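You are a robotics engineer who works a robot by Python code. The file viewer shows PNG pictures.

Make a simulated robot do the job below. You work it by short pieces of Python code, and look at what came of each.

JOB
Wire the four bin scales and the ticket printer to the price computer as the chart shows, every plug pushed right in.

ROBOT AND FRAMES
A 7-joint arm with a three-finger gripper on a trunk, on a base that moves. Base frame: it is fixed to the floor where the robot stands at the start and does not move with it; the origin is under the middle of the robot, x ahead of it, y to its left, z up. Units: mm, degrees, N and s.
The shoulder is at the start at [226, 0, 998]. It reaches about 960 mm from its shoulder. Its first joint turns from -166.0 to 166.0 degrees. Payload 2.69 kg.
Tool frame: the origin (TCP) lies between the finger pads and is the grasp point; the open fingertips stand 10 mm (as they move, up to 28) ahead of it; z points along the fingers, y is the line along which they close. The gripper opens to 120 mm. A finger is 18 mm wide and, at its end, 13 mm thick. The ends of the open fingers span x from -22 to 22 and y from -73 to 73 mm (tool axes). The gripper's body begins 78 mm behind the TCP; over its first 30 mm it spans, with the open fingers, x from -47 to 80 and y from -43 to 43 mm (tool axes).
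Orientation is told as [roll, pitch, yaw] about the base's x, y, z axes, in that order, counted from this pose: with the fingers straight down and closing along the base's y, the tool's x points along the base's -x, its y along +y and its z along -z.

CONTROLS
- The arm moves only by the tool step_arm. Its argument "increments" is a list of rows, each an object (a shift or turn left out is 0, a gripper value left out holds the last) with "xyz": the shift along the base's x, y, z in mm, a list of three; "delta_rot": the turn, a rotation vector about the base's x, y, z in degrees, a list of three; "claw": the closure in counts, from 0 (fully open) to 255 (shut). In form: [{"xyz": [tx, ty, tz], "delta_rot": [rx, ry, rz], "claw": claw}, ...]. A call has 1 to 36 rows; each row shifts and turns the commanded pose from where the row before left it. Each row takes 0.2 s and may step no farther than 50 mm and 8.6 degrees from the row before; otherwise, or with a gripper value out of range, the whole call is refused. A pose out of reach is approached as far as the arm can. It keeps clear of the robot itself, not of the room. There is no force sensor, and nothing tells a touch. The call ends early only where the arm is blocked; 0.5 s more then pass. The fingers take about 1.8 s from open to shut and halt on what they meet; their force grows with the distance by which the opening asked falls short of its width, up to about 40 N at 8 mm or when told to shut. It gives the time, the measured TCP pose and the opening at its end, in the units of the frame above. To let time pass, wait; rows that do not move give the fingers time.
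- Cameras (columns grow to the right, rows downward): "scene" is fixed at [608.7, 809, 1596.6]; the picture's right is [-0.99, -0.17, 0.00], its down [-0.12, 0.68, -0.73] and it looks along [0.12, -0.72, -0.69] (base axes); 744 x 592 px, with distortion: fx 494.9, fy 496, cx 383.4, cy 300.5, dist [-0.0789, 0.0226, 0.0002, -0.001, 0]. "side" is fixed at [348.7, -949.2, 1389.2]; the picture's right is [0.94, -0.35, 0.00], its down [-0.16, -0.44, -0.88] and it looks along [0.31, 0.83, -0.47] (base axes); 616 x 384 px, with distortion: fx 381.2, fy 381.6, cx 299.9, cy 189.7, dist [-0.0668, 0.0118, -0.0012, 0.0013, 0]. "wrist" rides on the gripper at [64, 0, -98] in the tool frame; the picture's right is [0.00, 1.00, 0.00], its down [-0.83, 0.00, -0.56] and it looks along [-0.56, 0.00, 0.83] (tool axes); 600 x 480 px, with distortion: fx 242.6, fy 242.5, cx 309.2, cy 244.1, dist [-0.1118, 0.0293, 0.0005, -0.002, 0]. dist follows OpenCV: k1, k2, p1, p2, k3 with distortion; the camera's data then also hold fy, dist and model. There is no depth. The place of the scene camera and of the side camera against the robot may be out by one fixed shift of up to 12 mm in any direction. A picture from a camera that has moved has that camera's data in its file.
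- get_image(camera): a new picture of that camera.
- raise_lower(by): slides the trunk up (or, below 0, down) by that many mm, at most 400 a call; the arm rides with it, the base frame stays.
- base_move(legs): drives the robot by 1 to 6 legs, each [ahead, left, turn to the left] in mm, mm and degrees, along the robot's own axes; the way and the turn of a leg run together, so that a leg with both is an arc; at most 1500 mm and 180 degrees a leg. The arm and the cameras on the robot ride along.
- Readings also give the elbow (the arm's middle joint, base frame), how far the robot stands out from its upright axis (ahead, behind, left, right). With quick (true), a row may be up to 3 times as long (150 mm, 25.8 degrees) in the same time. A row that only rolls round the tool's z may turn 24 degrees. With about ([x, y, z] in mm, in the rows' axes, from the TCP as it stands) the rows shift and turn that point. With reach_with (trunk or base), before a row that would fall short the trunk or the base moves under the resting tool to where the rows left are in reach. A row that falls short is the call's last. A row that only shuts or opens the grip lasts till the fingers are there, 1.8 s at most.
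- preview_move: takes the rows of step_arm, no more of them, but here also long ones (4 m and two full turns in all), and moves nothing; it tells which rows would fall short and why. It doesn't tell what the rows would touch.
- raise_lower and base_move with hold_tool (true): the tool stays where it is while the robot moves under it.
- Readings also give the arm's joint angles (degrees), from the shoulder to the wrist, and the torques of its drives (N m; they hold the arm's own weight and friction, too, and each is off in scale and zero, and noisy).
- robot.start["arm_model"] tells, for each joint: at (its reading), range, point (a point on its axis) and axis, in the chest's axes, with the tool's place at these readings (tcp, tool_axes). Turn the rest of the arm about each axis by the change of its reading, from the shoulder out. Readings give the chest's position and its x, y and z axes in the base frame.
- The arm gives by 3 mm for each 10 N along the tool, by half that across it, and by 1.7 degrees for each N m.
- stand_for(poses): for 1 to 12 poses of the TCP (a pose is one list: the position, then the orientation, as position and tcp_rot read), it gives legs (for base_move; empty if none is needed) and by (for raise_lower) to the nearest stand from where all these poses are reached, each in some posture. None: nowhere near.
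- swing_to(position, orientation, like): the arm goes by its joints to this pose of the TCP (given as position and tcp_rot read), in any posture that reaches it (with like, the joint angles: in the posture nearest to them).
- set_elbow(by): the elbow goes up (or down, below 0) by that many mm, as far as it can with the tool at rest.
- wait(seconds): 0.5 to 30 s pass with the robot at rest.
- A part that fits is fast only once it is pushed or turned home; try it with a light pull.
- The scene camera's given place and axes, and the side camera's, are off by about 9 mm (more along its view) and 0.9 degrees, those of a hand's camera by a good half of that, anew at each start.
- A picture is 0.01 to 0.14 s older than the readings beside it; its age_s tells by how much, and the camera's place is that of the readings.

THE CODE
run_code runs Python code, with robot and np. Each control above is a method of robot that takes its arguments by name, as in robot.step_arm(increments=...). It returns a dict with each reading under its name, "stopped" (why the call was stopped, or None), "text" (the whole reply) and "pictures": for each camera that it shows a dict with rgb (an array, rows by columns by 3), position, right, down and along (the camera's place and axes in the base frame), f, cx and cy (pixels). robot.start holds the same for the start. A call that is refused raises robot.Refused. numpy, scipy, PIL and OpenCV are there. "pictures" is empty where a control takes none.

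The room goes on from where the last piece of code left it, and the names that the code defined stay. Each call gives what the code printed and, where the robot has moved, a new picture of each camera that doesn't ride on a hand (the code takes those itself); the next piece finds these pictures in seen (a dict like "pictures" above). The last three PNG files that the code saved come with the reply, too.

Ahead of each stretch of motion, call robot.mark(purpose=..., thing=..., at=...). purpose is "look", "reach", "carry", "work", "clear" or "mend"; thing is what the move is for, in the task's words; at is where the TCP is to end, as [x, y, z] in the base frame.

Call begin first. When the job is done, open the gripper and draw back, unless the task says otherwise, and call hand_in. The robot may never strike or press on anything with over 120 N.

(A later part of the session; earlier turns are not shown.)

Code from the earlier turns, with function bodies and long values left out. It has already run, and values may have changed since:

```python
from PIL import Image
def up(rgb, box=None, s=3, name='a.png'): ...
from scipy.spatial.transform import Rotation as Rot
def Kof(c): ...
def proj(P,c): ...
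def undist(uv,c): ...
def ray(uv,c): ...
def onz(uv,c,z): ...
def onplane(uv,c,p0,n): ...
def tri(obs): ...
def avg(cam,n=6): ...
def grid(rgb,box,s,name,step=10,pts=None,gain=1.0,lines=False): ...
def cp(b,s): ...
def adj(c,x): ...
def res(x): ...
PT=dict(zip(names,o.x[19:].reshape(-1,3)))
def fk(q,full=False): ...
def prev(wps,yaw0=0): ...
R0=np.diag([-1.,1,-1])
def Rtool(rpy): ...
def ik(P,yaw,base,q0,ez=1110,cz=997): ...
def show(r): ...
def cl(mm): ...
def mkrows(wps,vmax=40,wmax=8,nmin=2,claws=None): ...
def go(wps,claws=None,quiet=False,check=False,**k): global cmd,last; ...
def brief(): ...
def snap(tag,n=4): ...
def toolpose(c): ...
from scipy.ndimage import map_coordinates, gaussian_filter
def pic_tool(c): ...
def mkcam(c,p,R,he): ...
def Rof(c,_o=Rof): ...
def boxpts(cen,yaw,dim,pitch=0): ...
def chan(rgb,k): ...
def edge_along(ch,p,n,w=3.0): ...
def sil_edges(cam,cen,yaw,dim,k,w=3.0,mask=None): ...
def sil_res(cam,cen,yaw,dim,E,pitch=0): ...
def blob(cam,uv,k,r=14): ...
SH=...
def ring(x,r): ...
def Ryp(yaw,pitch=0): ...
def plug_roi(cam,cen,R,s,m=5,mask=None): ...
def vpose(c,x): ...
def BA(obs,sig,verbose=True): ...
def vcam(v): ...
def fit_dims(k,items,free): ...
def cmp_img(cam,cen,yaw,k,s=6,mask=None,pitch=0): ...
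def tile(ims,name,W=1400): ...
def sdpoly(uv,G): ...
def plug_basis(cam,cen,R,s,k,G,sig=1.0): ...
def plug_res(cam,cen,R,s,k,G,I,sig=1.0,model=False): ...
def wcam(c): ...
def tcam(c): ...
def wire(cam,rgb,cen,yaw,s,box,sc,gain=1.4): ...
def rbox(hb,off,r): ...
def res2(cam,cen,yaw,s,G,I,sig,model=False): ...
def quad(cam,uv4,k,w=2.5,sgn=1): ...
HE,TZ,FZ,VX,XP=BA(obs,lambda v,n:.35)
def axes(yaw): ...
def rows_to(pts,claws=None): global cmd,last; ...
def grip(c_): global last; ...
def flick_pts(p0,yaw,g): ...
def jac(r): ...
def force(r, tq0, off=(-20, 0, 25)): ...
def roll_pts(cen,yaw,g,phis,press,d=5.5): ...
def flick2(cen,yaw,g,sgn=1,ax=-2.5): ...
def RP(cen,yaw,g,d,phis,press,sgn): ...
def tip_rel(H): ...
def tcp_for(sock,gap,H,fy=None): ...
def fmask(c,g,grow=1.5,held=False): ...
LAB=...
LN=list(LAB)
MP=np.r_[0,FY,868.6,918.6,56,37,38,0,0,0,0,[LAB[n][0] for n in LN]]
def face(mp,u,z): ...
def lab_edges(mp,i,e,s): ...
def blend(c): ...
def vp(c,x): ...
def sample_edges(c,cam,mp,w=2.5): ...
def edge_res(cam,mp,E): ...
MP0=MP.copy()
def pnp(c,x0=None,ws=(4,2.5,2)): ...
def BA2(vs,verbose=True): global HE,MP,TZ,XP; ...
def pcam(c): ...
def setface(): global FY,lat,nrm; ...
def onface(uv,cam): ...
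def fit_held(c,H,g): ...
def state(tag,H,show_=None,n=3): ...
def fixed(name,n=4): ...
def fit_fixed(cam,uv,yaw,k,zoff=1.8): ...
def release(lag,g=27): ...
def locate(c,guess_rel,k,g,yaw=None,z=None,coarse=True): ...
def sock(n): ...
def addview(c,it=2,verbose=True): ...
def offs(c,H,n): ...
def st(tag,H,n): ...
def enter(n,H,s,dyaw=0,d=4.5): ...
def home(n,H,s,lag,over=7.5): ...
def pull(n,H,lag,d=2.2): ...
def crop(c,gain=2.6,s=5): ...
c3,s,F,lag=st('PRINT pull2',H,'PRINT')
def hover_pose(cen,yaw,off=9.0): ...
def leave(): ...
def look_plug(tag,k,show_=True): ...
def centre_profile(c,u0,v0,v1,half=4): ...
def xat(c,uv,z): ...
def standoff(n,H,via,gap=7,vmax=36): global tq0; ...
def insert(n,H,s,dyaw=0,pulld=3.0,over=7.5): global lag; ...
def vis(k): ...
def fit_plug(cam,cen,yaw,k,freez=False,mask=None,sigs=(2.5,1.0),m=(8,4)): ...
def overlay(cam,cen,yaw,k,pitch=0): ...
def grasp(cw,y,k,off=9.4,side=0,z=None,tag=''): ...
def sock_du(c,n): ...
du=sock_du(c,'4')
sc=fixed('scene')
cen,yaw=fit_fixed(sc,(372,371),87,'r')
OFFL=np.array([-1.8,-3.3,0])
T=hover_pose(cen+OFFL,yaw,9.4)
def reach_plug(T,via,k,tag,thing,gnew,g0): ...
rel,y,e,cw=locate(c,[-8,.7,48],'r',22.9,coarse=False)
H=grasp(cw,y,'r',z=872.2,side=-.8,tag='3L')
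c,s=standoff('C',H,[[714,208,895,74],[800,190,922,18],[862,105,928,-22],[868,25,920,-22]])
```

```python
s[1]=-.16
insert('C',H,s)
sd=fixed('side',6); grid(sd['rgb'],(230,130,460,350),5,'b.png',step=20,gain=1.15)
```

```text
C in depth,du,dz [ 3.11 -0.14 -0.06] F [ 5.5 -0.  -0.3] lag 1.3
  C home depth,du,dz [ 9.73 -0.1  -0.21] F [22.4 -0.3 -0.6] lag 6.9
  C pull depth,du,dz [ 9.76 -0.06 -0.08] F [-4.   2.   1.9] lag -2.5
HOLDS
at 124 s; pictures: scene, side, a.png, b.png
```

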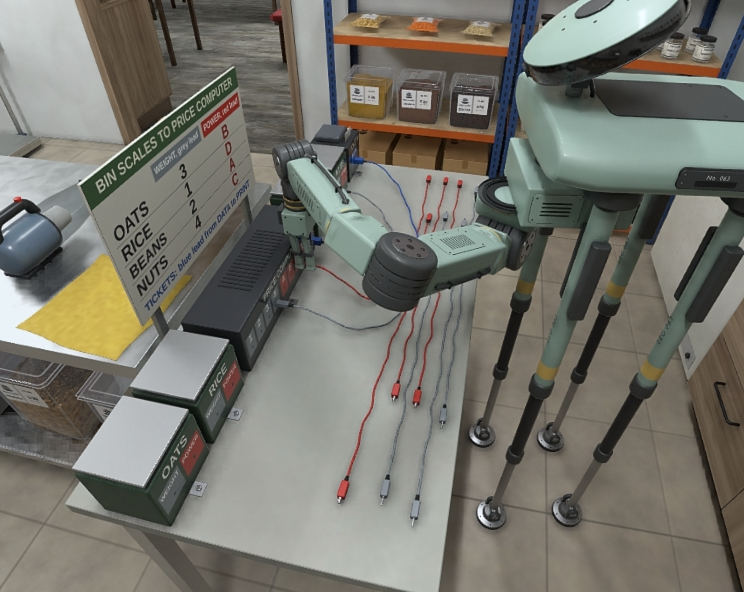

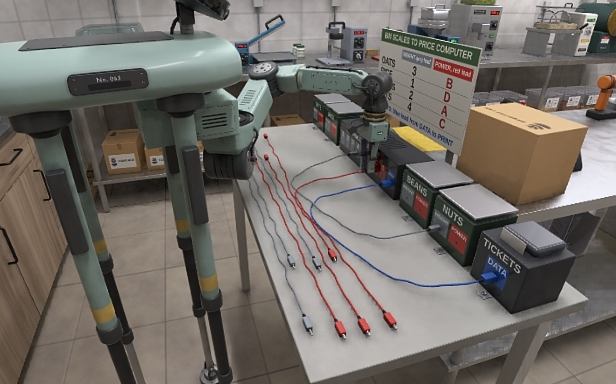

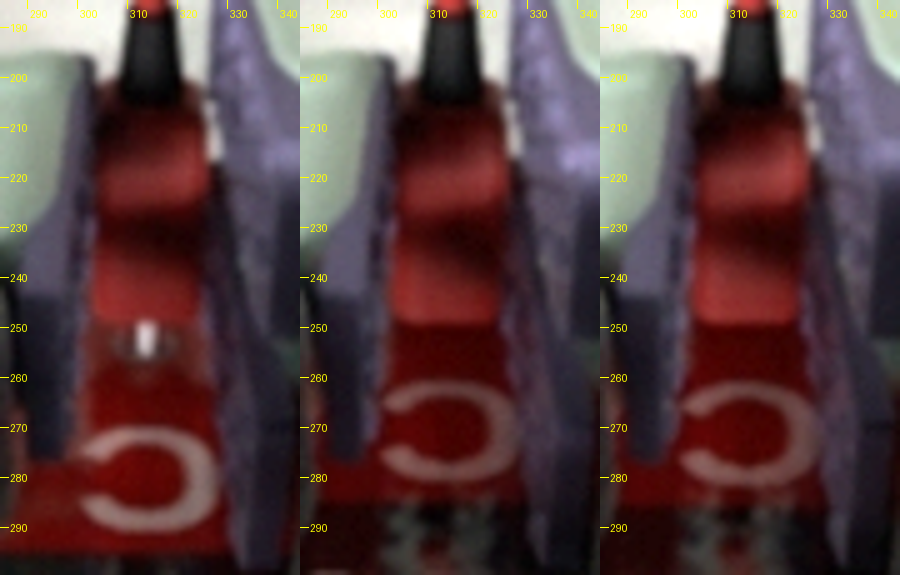

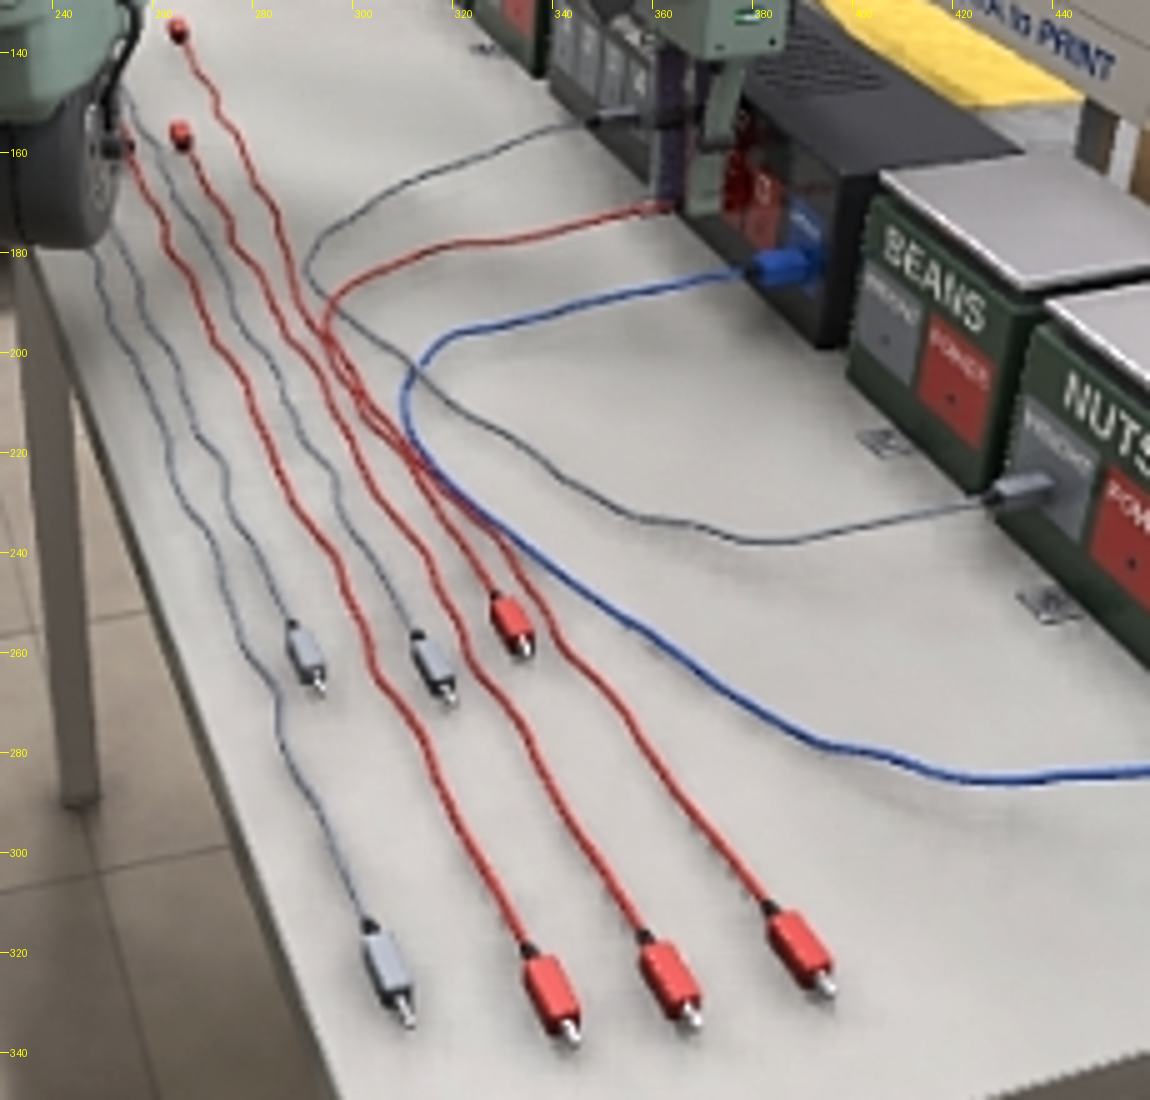

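```python
cen,yaw=fit_fixed(sd,(389.5,319.5),-93,'r'); print(cen,yaw)
OFFR=np.array([2.2,1,0])
c,cw,y=reach_plug(hover_pose(cen+OFFR,yaw,9.4),[[840,-85,945,-10],[765,-330,945,-55],[680,-510,920,-88]],'r','3Rpre','red lead, right plug',24,24)
```

```text
[ 672.119 -542.861  846.358] -90.51525661110902
t 128.8 cmd [ 674.4 -532.5  893.   -90.5] err [ 1.1 -0.9  1.1] rot [0.0, 0.0, -90.6] open 24.4 elbow [801.7, -192.1, 1099.6] q [25.3, 105.9, 84.9, 97.3, -106.4, -92.8, -25.2]
3Rpre rel [-9.15  0.69 48.75] yaw -90.0 e 2.7 [ 675.8 -542.1  844.6]
at 129 s; pictures: scene, side, a.png
```

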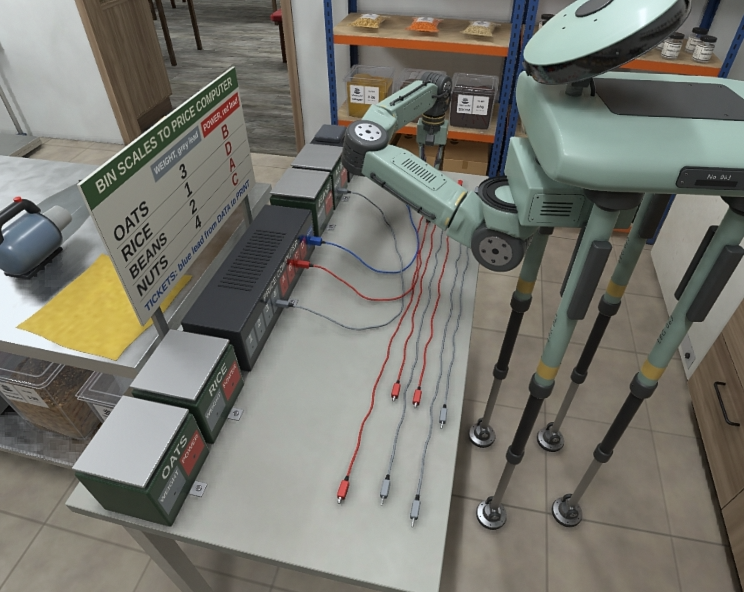

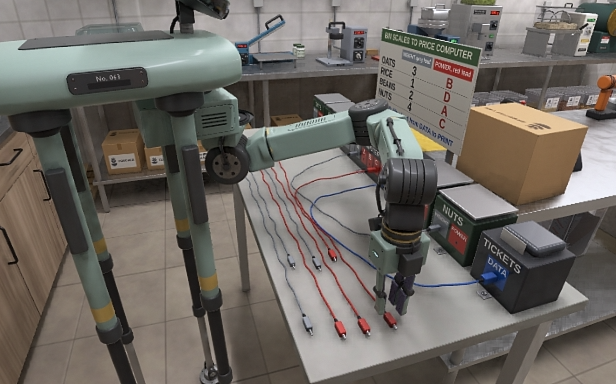

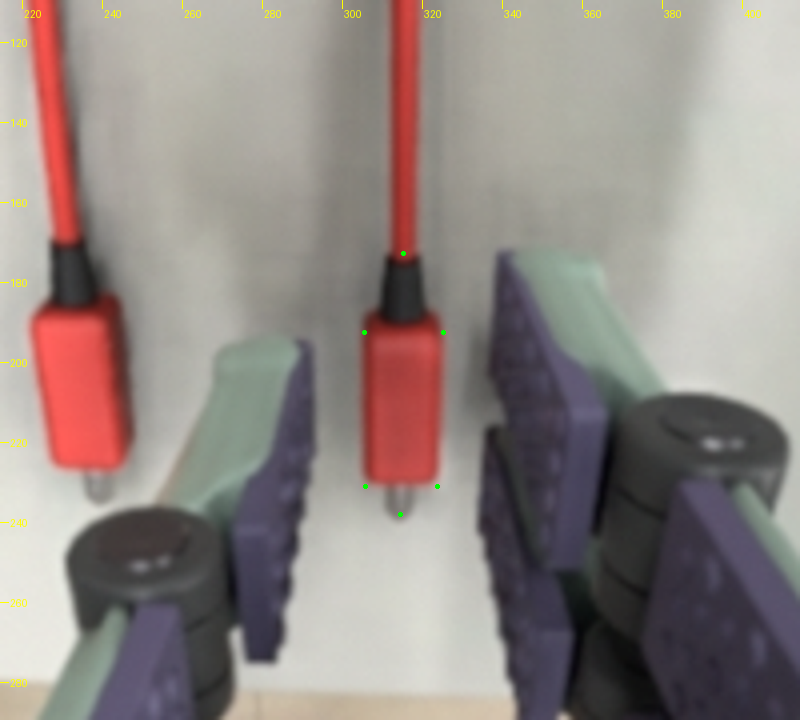

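```python
def plug_in(n,H,via,vmax=36):
    c,s=standoff(n,H,via,vmax=vmax); du=sock_du(c,n)
    # has the plug shifted in the fingers on the way? compare the black sleeve with the grip picture
    def sleeve(x):
        a=x['rgb'][186:200,303:327].astype(float).max(2); w=np.clip(np.percentile(a,45)-a,0,None).sum(0); return 303+w@np.arange(24)/w.sum()
    sh=sleeve(c)-sleeve(H['c']); print(' socket du',round(du,2),'sleeve shift px',round(sh,2))
    if abs(du)>1 or abs(s[1])>2.5 or abs(s[2])>1.6 or abs(sh)>1.2 or not -9.5<s[0]<-3.5: print('LOOK FIRST'); return c,s,None
    s[1]+=.2-du; ia=Image.open('a.png').copy(); ok=insert(n,H,s); ib=Image.open('a.png').copy()
    tile([x.resize((int(x.width*.62),int(x.height*.62))) for x in(ia,ib)],'a.png'); return c,s,ok
H=grasp(cw,y,'r',tag='3R')
c,s,ok=plug_in('NUTS_P',H,[[682,-535,895,-82],[760,-515,925,-32],[828,-462,922,6]])
```

```text
grip 13.2 rel [-10.09  -0.22  24.86] dyaw -0.5 e 2.4 zerr -0.5
t 134.8 cmd [ 870.3 -426.4  907.8   -2. ] err [ 1.   1.6 -0.1] rot [0.0, 0.0, -2.1] open 13.2 elbow [824.8, -67.3, 1117.4] q [3.5, 108.9, 87.0, 91.0, -109.1, -92.4, -85.6]
NUTS_P offset [-6.33  1.2  -0.24] edges 211 x [-0.02  0.28 -0.29 -0.05  0.04 -0.01]
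 socket du -0.19 sleeve shift px 1.0
  NUTS_P in depth,du,dz [2.76 0.2  0.01] F [ 3.6 -3.7 -0.6] lag 0.9
  NUTS_P home depth,du,dz [ 9.54  0.17 -0.  ] F [19.2 -8.2 -1.9] lag 7.1
  NUTS_P pull depth,du,dz [9.58 0.19 0.03] F [-4.1 -2.9  1.2] lag -2.5
HOLDS
at 138 s; pictures: scene, side, a.png
```

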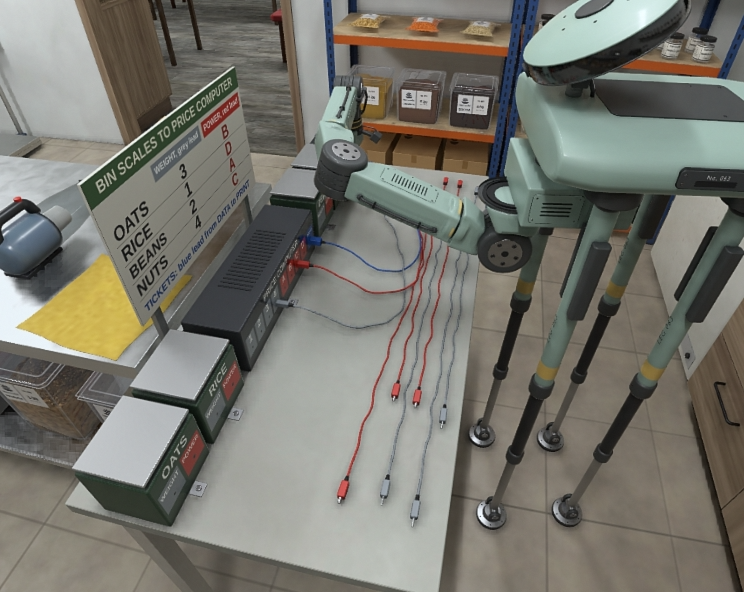

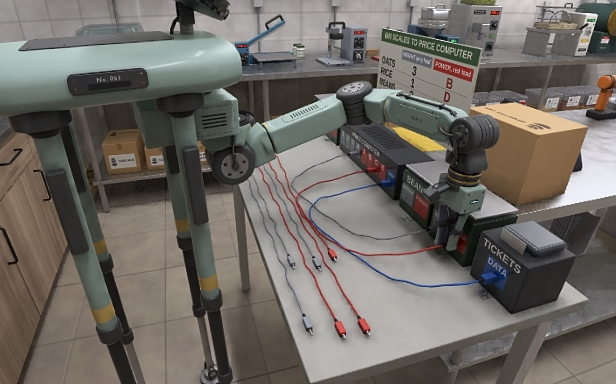

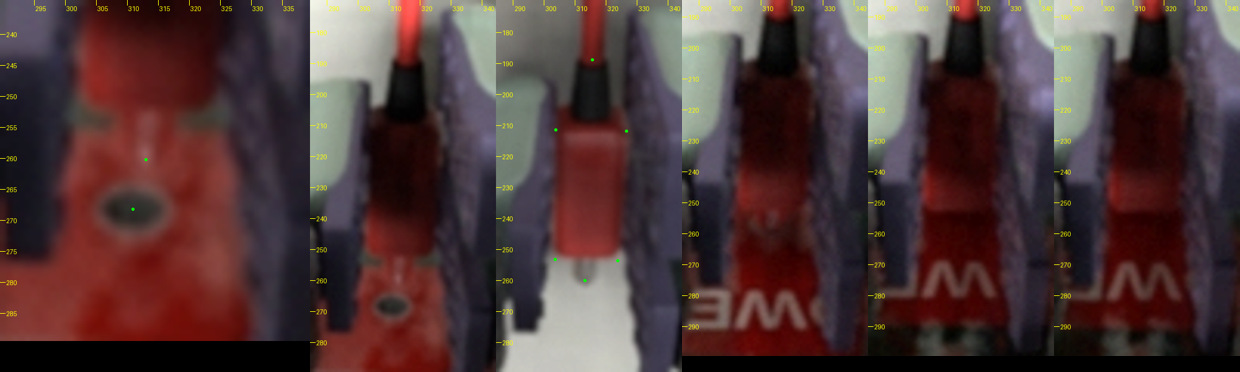

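```python
sd=fixed('side',6); cen,yaw=fit_fixed(sd,(332,254.3),-93,'r'); print(cen,yaw)
OFFR=np.array([1.8,.5,0])
c,cw,y=reach_plug(hover_pose(cen+OFFR,yaw,9.4),[[820,-405,940,-25],[680,-332,925,-84]],'r','4Rpre','second red lead, right plug',23,23)
```

```text
[ 651.546 -330.862  846.348] -93.98666329409352
t 141.7 cmd [ 654. -321.  893.  -94.] err [0.5 1.7 0.3] rot [0.2, -0.1, -94.2] open 22.5 elbow [834.7, -11.1, 1069.0] q [-5.1, 99.4, 69.4, 135.3, -111.1, -97.4, -31.1]
4Rpre rel [-11.15  -1.12  48.81] yaw -92.4 e 2.8 [ 652.7 -331.3  844.5]
at 142 s; pictures: scene, side, a.png
```

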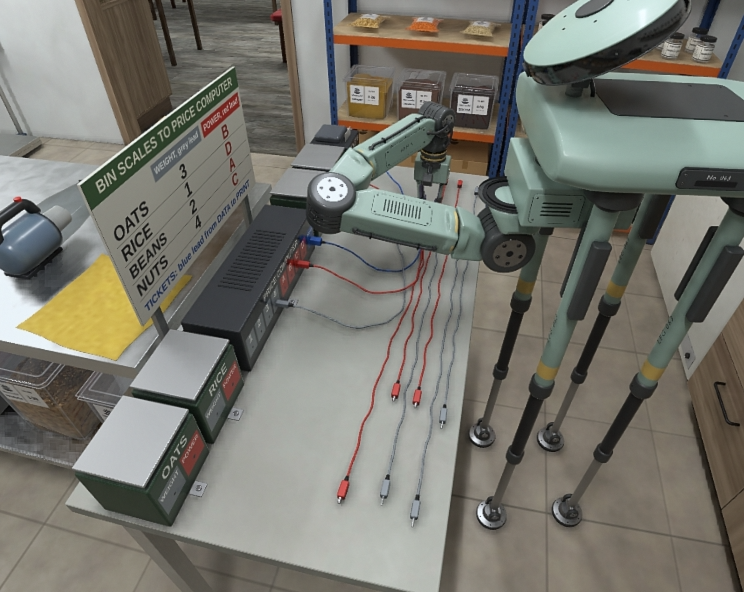

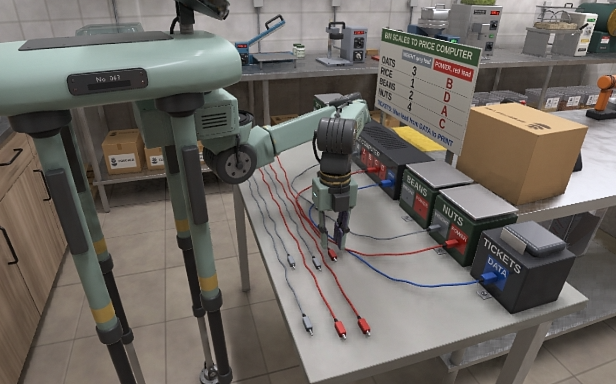

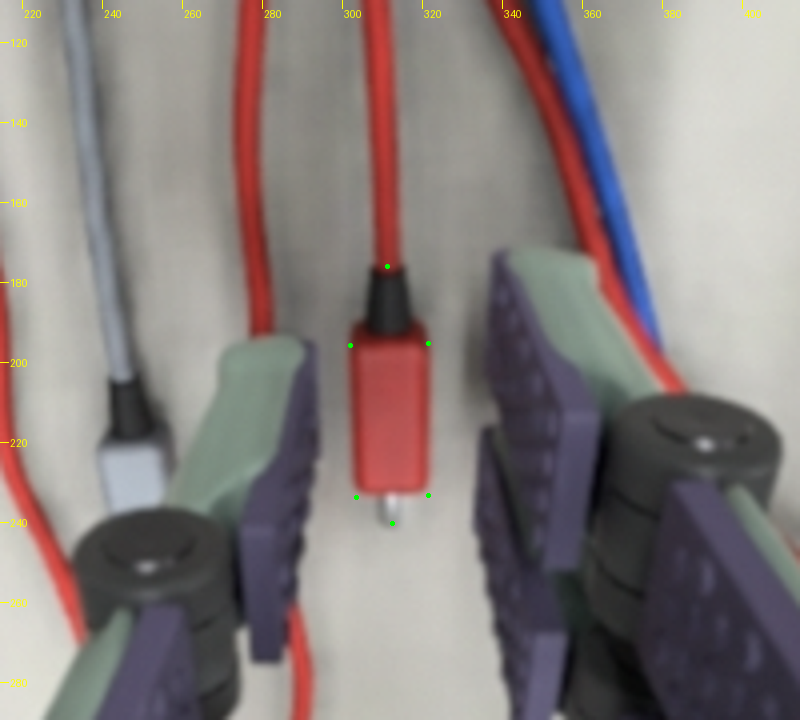

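```python
H=grasp(cw,y,'r',z=872.2,side=.8,off=9.2,tag='4R')
c,s,ok=plug_in('B',H,[[660,-324,898,-85],[745,-298,936,-32],[832,-200,941,14],[860,-65,939,17],[871,4,926,3]])
```

```text
grip 13.3 rel [-8.98 -0.31 27.73] dyaw 0.1 e 2.7 zerr 0.2
t 148.9 cmd [890.8  10.1 910.6  -2.7] err [ 1.  -0.1 -0. ] rot [0.1, 0.1, -2.6] open 13.3 elbow [638.9, 258.9, 1075.4] q [-61.1, 100.3, 73.7, 116.0, -106.7, -99.7, -47.4]
B offset [-5.55 -0.09 -0.03] edges 335 x [ 0.35 -0.16  0.03 -0.09 -0.03  0.01]
 socket du -0.01 sleeve shift px 0.39
  B in depth,du,dz [2.42 0.19 0.52] F [ 3.6  0.8 -1.8] lag 0.6
  B home depth,du,dz [9.23 0.13 0.52] F [21.5  1.8 -1.2] lag 7.5
  B pull depth,du,dz [9.2  0.14 0.66] F [-5.   1.1 -0.4] lag -2.4
HOLDS
at 152 s; pictures: scene, side, a.png
```

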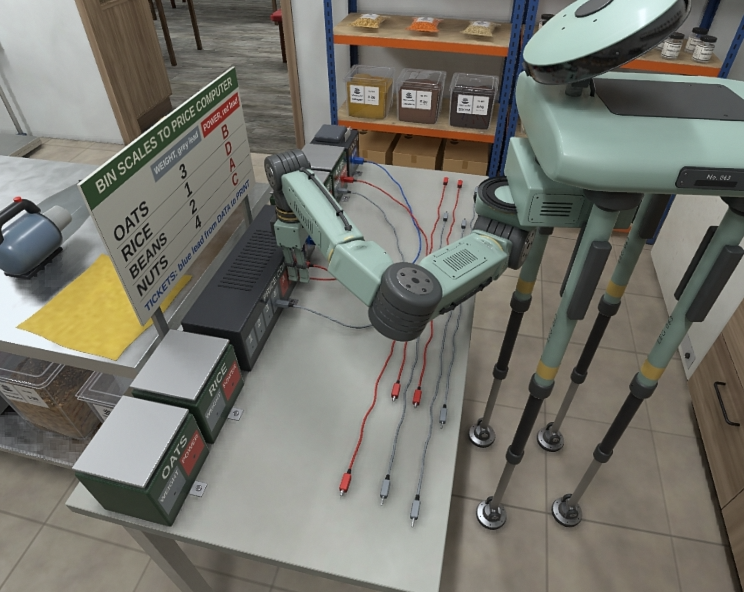

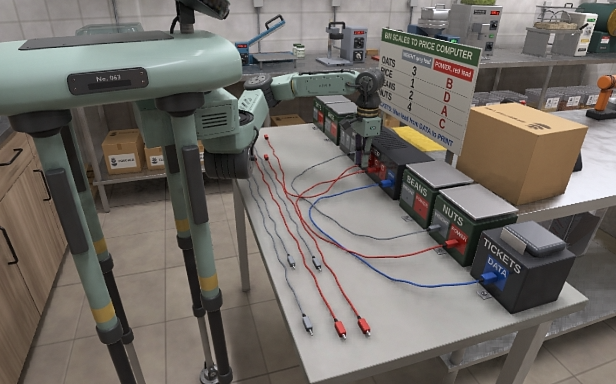

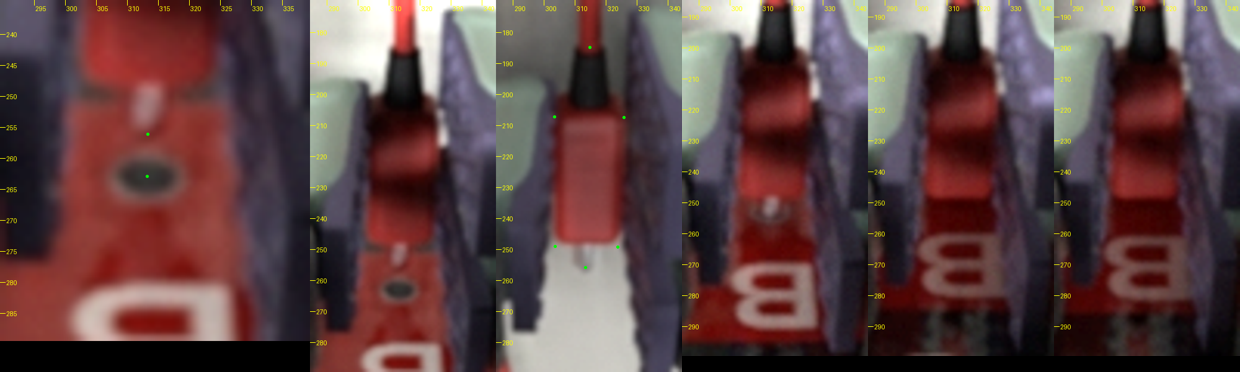

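```python
release(lag,23)
go(leave()+[[862,25,945,14]],vmax=40)
robot.mark(purpose='reach',thing='second red lead, left plug',at=[712,440,869.6])
last=robot.base_move(legs=[[-33,115,17.2]]); show(last)
c=snap('standB',3); del c['cmd']; pt,Rt=pic_tool(c); cmd=np.r_[(pt+np.array(last['position']))/2,(last['tcp_rot'][2]+Rot.from_matrix(Rt@R0).as_euler('xyz',degrees=True)[2])/2]; print(cmd,pt)
addview(c,2)
print(c['x'],len(c['E']))
grid(c['rgb'],(0,0,600,400),2,'a.png',step=50,gain=1.2,pts=c['E'][:,3:5])
sc=fixed('scene'); cen,yaw=fit_fixed(sc,(345,481),87,'r'); print(cen,yaw)
```

```text
t 154.0 cmd [862.  25. 945.  14.] err [ 0.   0.5 -0.1] rot [-0.1, -0.2, 14.2] open 23.5 elbow [602.9, 269.6, 1102.5] q [-67.0, 104.7, 69.2, 118.3, -113.0, -100.4, -62.4]
{'stopped': None, 't': 155.8, 'position': [737.6, 300.8, 945.2], 'tcp_rot': [0.0, -0.1, 31.2], 'opening': 23.5, 'joint angles': [-66.9, 104.6, 69.3, 118.2, -112.9, -100.4, -62.3], 'elbow': [416.3, 455.0, 1099.0], 'robot x, y, heading': [194.2, 10.3, 25.2]}
[737.692 300.266 944.959  31.254] [737.783 299.733 944.717]
he,table,tip [ -3.072  -3.698   1.837  -0.021  -0.406  -0.293 838.046  28.893] sd [0.245 0.198 0.451 0.032 0.055 0.038 0.622 0.679]
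map [ -0.092  -2.523 869.157 919.397  56.27   36.181  36.419   0.083   0.05    0.068   0.288] 
 {'DATA': 0.3, 'NUTS_P': 119.1, 'NUTS_W': 183.1, 'BEANS_P': 265.9, 'BEANS_W': 329.9, 'PRINT': 421.9, 'D': 471.9, 'C': 513.9, 'B': 555.9, 'A': 598.0, '4': 648.1, '3': 690.0, '2': 732.0, '1': 774.1, 'RICE_P': 866.2, 'RICE_W': 933.0, 'OATS_P': 1012.9, 'OATS_W': 1079.0}
sd [0.28  0.033 0.492 0.476 0.141 0.129 0.163 0.063 0.059 0.107 0.083] med 0.12394379010799203
[-0.274  0.295  0.277 -0.021 -0.019  0.007] 179
[712.936 449.656 846.346] 84.76249190013489
at 156 s; pictures: scene, side, a.png
```

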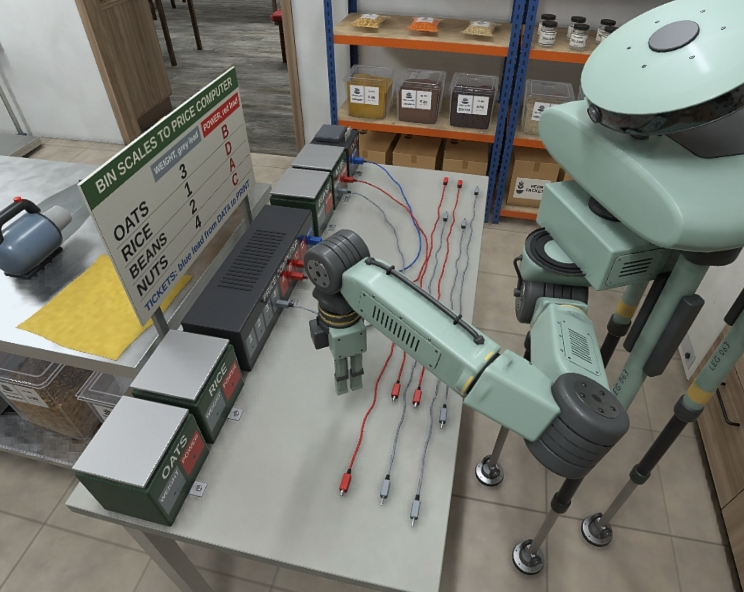

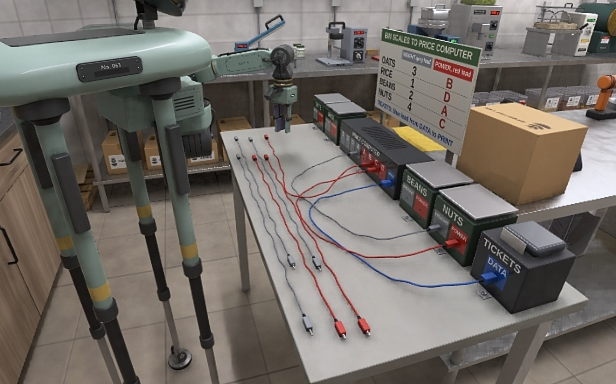

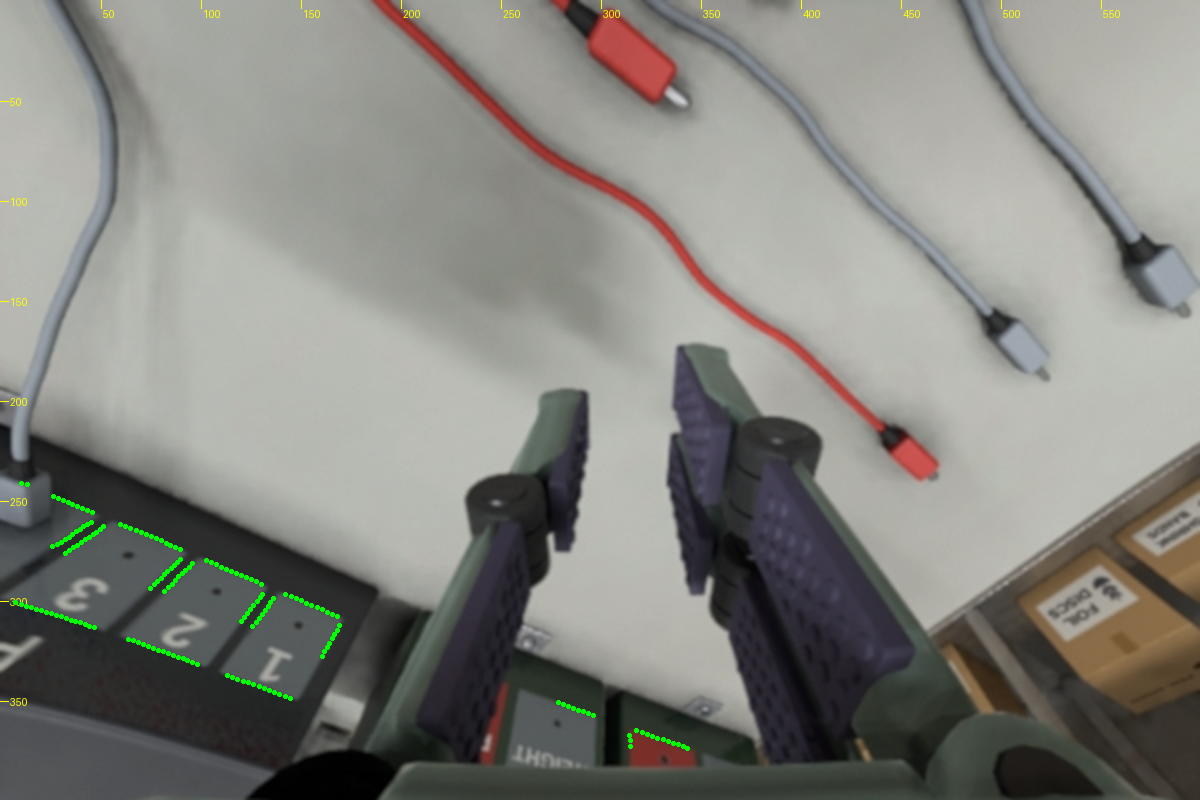

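```python
for n,u in[('RICE_W',930.2),('OATS_W',1076.9),('OATS_P',1012.9),('RICE_P',866.2)]: MP[11+LN.index(n)]=u; MP0[11+LN.index(n)]=u
pt,Rt=vp(c,c['x']); cmd=np.r_[pt[:2],945,31.25]; cam=pcam(c)
cen,yaw,e=fit_plug(cam,onz((456,227),cam,TZ+6.5)[0],85,'r'); print(cen,yaw,e)
for nm,uv,k in[('5L',(316,29),'r'),('6L',(511,174),'g'),('8L',(581,138),'g')]: print(nm,fit_plug(cam,onz(uv,cam,TZ+6.3)[0],87,k),PT[nm])
T=hover_pose(cen,yaw,9.4)
go([[716,410,925,76],T],vmax=46,check=True)
c,cw,y=look_plug('4Lpre','r')
```

```text
[708.814 445.612 844.546] 85.83116684189277 2.8040264276745503
5L (array([656.091, 251.8  , 844.346]), np.float64(88.34280086241566), np.float64(3.7147743039306587)) [659.39  255.046 846.33 ]
6L (array([644.68 , 444.136, 844.346]), np.float64(87.09144800963388), np.float64(2.5570644216335663)) [648.765 448.158 845.219]
8L (array([593.171, 470.155, 844.346]), np.float64(91.50237429220952), np.float64(3.943044804780228)) [596.619 474.278 845.318]
t 158.6 cmd [708.1 436.2 893.   85.8] err [-0.  -0.   0.9] rot [0.1, 0.1, 85.6] open 23.5 elbow [349.9, 455.4, 1091.5] q [-78.4, 103.8, 80.1, 110.0, -106.5, -94.5, -94.0]
4Lpre rel [-9.5   0.81 48.76] yaw 85.5 e 2.9 [708.7 445.9 844.5]
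at 159 s; pictures: scene, side, a.png
```

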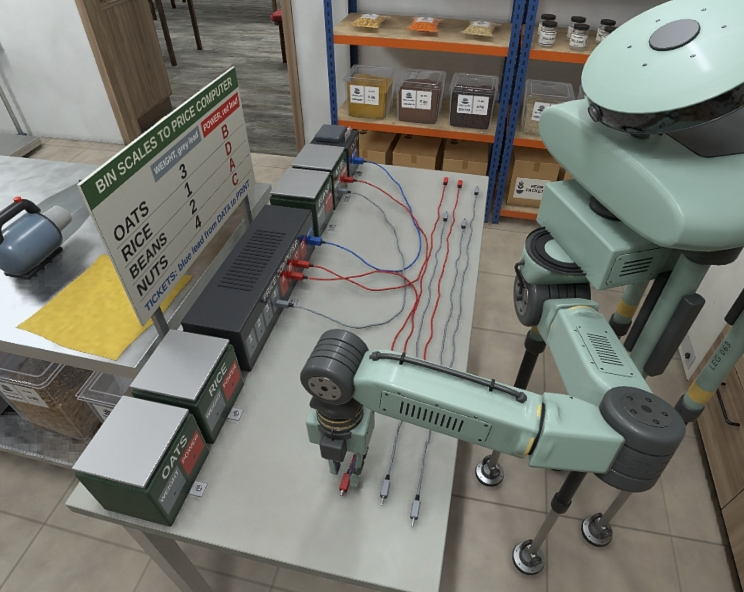

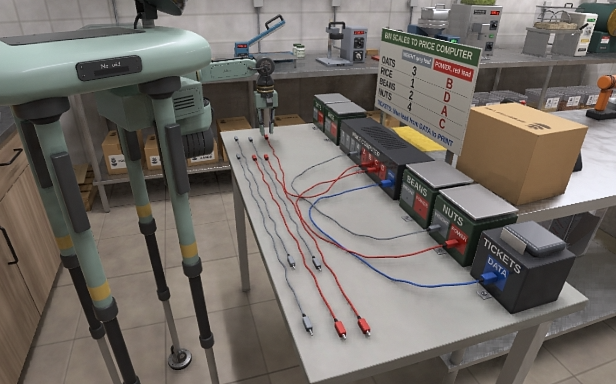

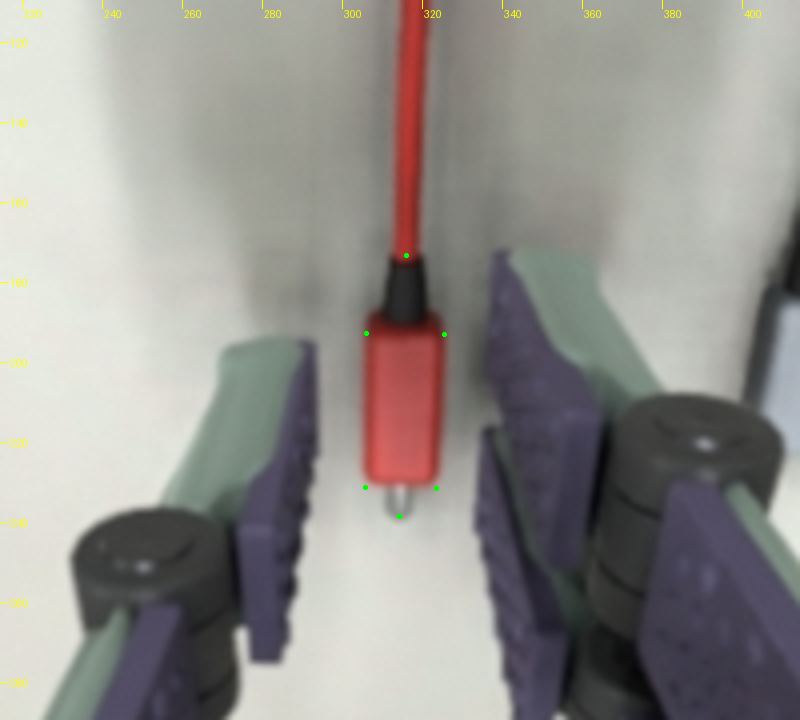

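```python
H=grasp(cw,y,'r',off=9.2,tag='4L')
c,s,ok=plug_in('OATS_P',H,[[714,438,893,79],[800,455,920,35]],vmax=32)
```

```text
grip 13.1 rel [-9.31 -0.36 24.99] dyaw -0.3 e 2.7 zerr -0.2
t 164.0 cmd [910.4 466.7 907.9  -2.2] err [-0.1  0.5 -1.4] rot [0.2, -0.1, -2.1] open 13.1 elbow [561.4, 423.4, 1068.9] q [-43.5, 100.4, 81.7, 66.2, -96.1, -101.5, 3.2]
OATS_P offset [-6.17  0.61  0.26] edges 174 x [ 0.24  0.02  0.45 -0.05 -0.02  0.01]
 socket du 0.41 sleeve shift px -0.49
  OATS_P in depth,du,dz [ 3.04  0.02 -0.01] F [3.9 3.3 1.1] lag 0.8
  OATS_P home depth,du,dz [9.66 0.18 0.01] F [17.   3.4  2. ] lag 7.0
  OATS_P pull depth,du,dz [9.64 0.13 0.12] F [-5.2 -1.1  1.3] lag -2.5
HOLDS
at 167 s; pictures: scene, side, a.png
```

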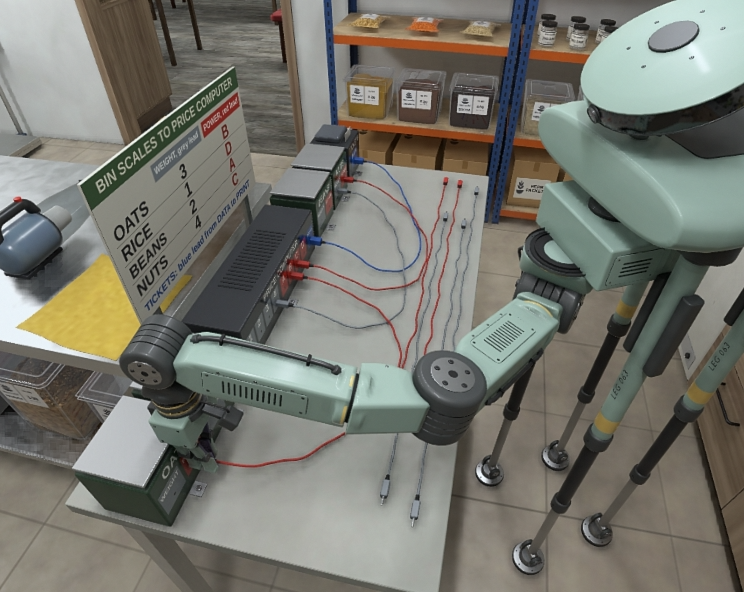

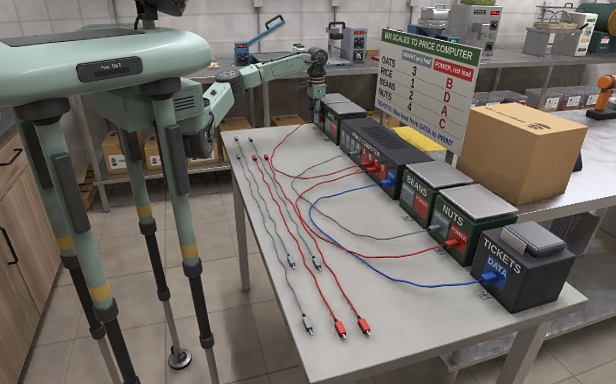

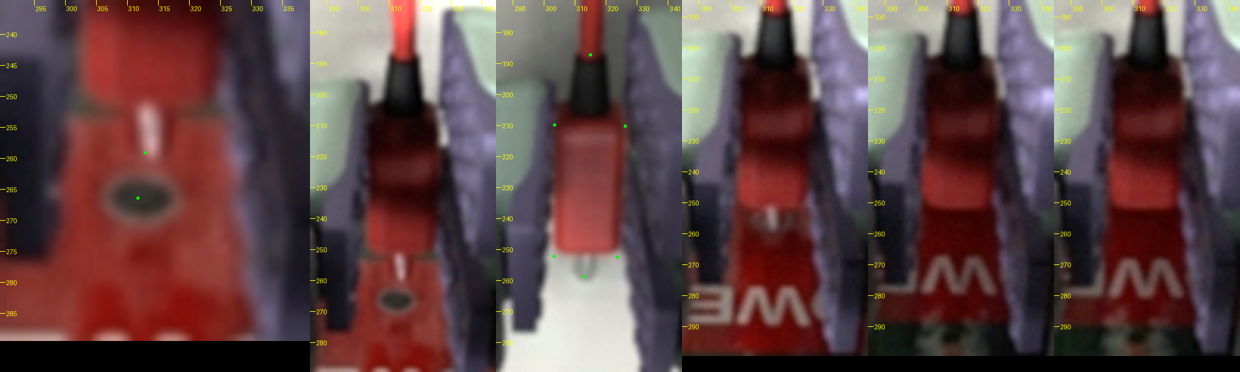

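```python
sd=fixed('side',6); cen,yaw=fit_fixed(sd,(363.6,325.4),-93,'r'); print(cen,yaw)
OFFR=np.array([3,.5,0])
c,cw,y=reach_plug(hover_pose(cen+OFFR,yaw,9.4),[[885,425,945,-6],[760,0,950,-45],[640,-480,925,-88]],'r','5Rpre','third red lead, right plug',23,23)
```

```text
[ 620.314 -539.188  846.346] -92.24784808144082
t 173.3 cmd [ 623.7 -529.3  893.   -92.2] err [-0.3  0.7 -1. ] rot [0.0, 0.0, -92.1] open 23.3 elbow [612.0, -170.5, 1081.7] q [71.7, 103.6, 94.4, 47.0, -103.0, -96.1, -1.9]
5Rpre rel [-10.37   0.32  47.86] yaw -92.4 e 2.4 [ 623.8 -539.   844.5]
at 173 s; pictures: scene, side, a.png
```

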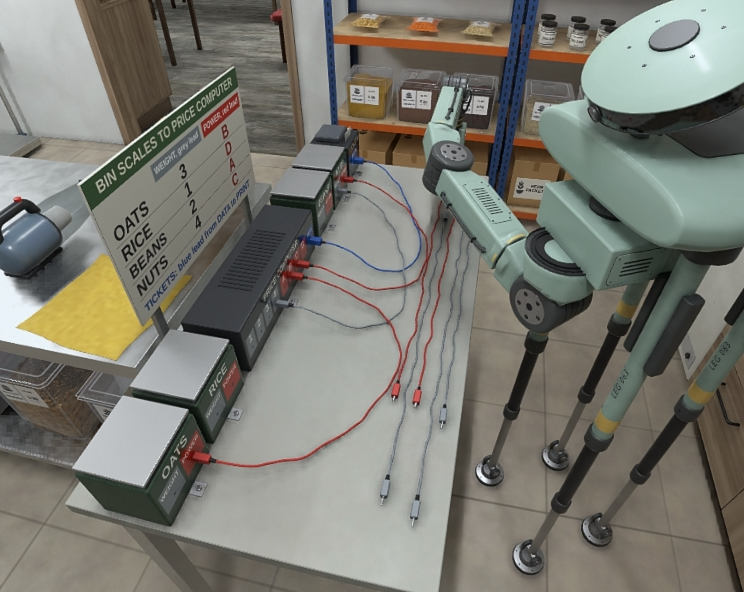

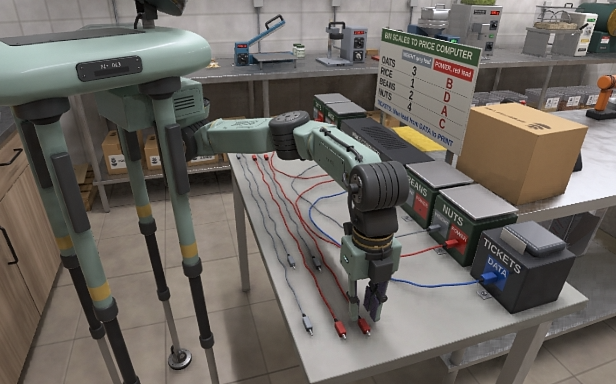

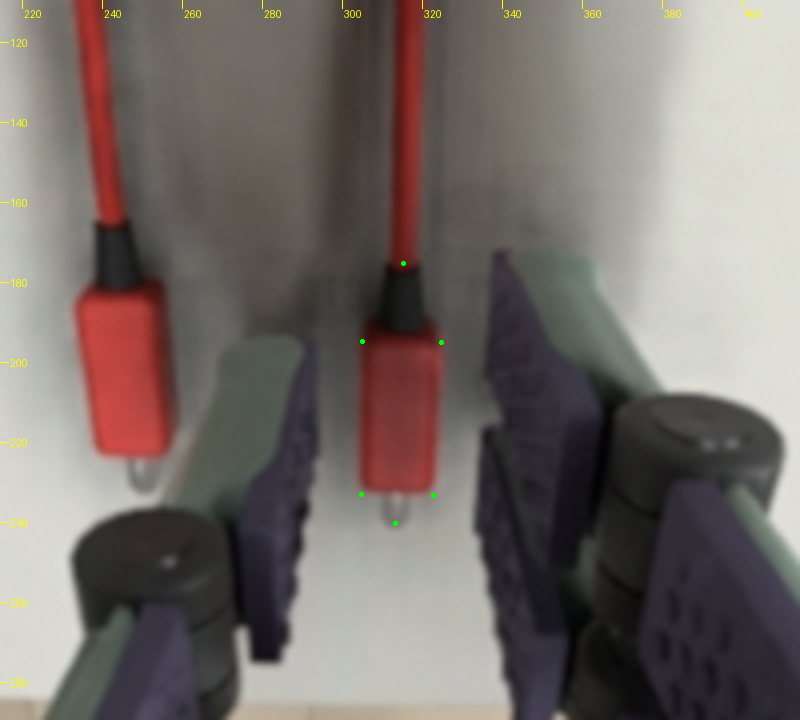

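```python
H=grasp(cw,y,'r',off=9.2,tag='5R')
c,s,ok=plug_in('D',H,[[632,-528,897,-85],[715,-478,936,-30],[812,-340,942,18],[850,-165,940,20],[866,-82,927,3]],vmax=38)
```

```text
grip 13.2 rel [-10.07  -0.28  24.93] dyaw -0.6 e 2.0 zerr -0.3
t 180.9 cmd [885.7 -73.9 907.8  -1.9] err [0.1 2.7 0.7] rot [0.0, -0.1, -1.6] open 13.2 elbow [717.7, 243.9, 1098.8] q [-3.7, 105.7, 83.0, 94.5, -106.2, -95.5, -65.8]
D offset [-7.01  1.18  0.43] edges 282 x [-0.84 -0.91 -0.57  0.04 -0.01 -0.01]
 socket du 0.0 sleeve shift px 0.67
  D in depth,du,dz [3.55 0.2  0.07] F [ 5.  -2.6 -0.1] lag 0.8
  D home depth,du,dz [9.62 0.17 0.02] F [22.1 -4.  -2.7] lag 7.1
  D pull depth,du,dz [9.62 0.13 0.13] F [-2.6  0.   1.2] lag -2.5
HOLDS
at 184 s; pictures: scene, side, a.png
```

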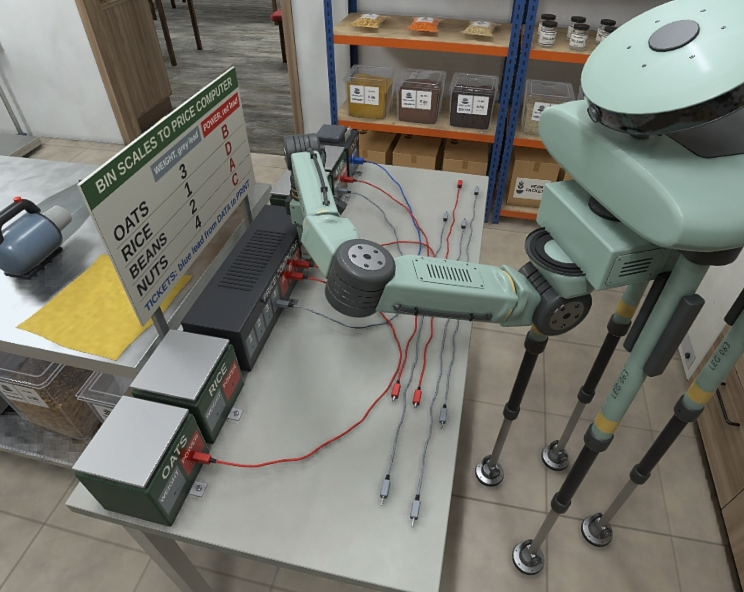

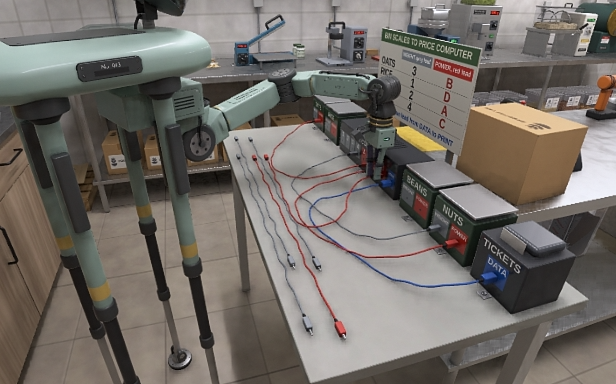

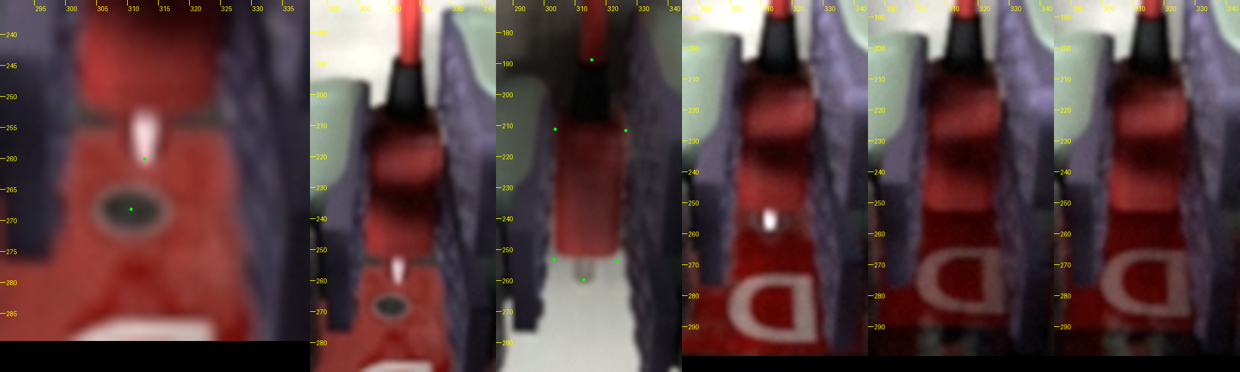

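```python
sc=fixed('scene'); cen,yaw=fit_fixed(sc,(395.5,390),87,'r'); print(cen,yaw)
OFFL=np.array([-3,-3.5,0])
c,cw,y=reach_plug(hover_pose(cen+OFFL,87,9.4),[[855,-30,945,8],[760,130,945,48],[672,228,920,82]],'r','5Lpre','third red lead, left plug',23,23)
grid(c['rgb'],(150,0,480,380),2.6,'b.png',gain=1.3,step=50)
```

```text
[659.044 256.097 846.35 ] 87.1966732666749
t 187.8 cmd [655.6 243.2 893.   87. ] err [-0.4  2.3  0.7] rot [-0.3, 0.1, 86.9] open 22.4 elbow [361.0, 449.7, 1108.9] q [-77.1, 105.9, 69.4, 138.8, -115.7, -90.6, -126.7]
5Lpre rel [-7.59 -0.05 48.88] yaw 86.8 e 3.5 [656.4 251.7 844.5]
at 188 s; pictures: scene, side, a.png, b.png
```

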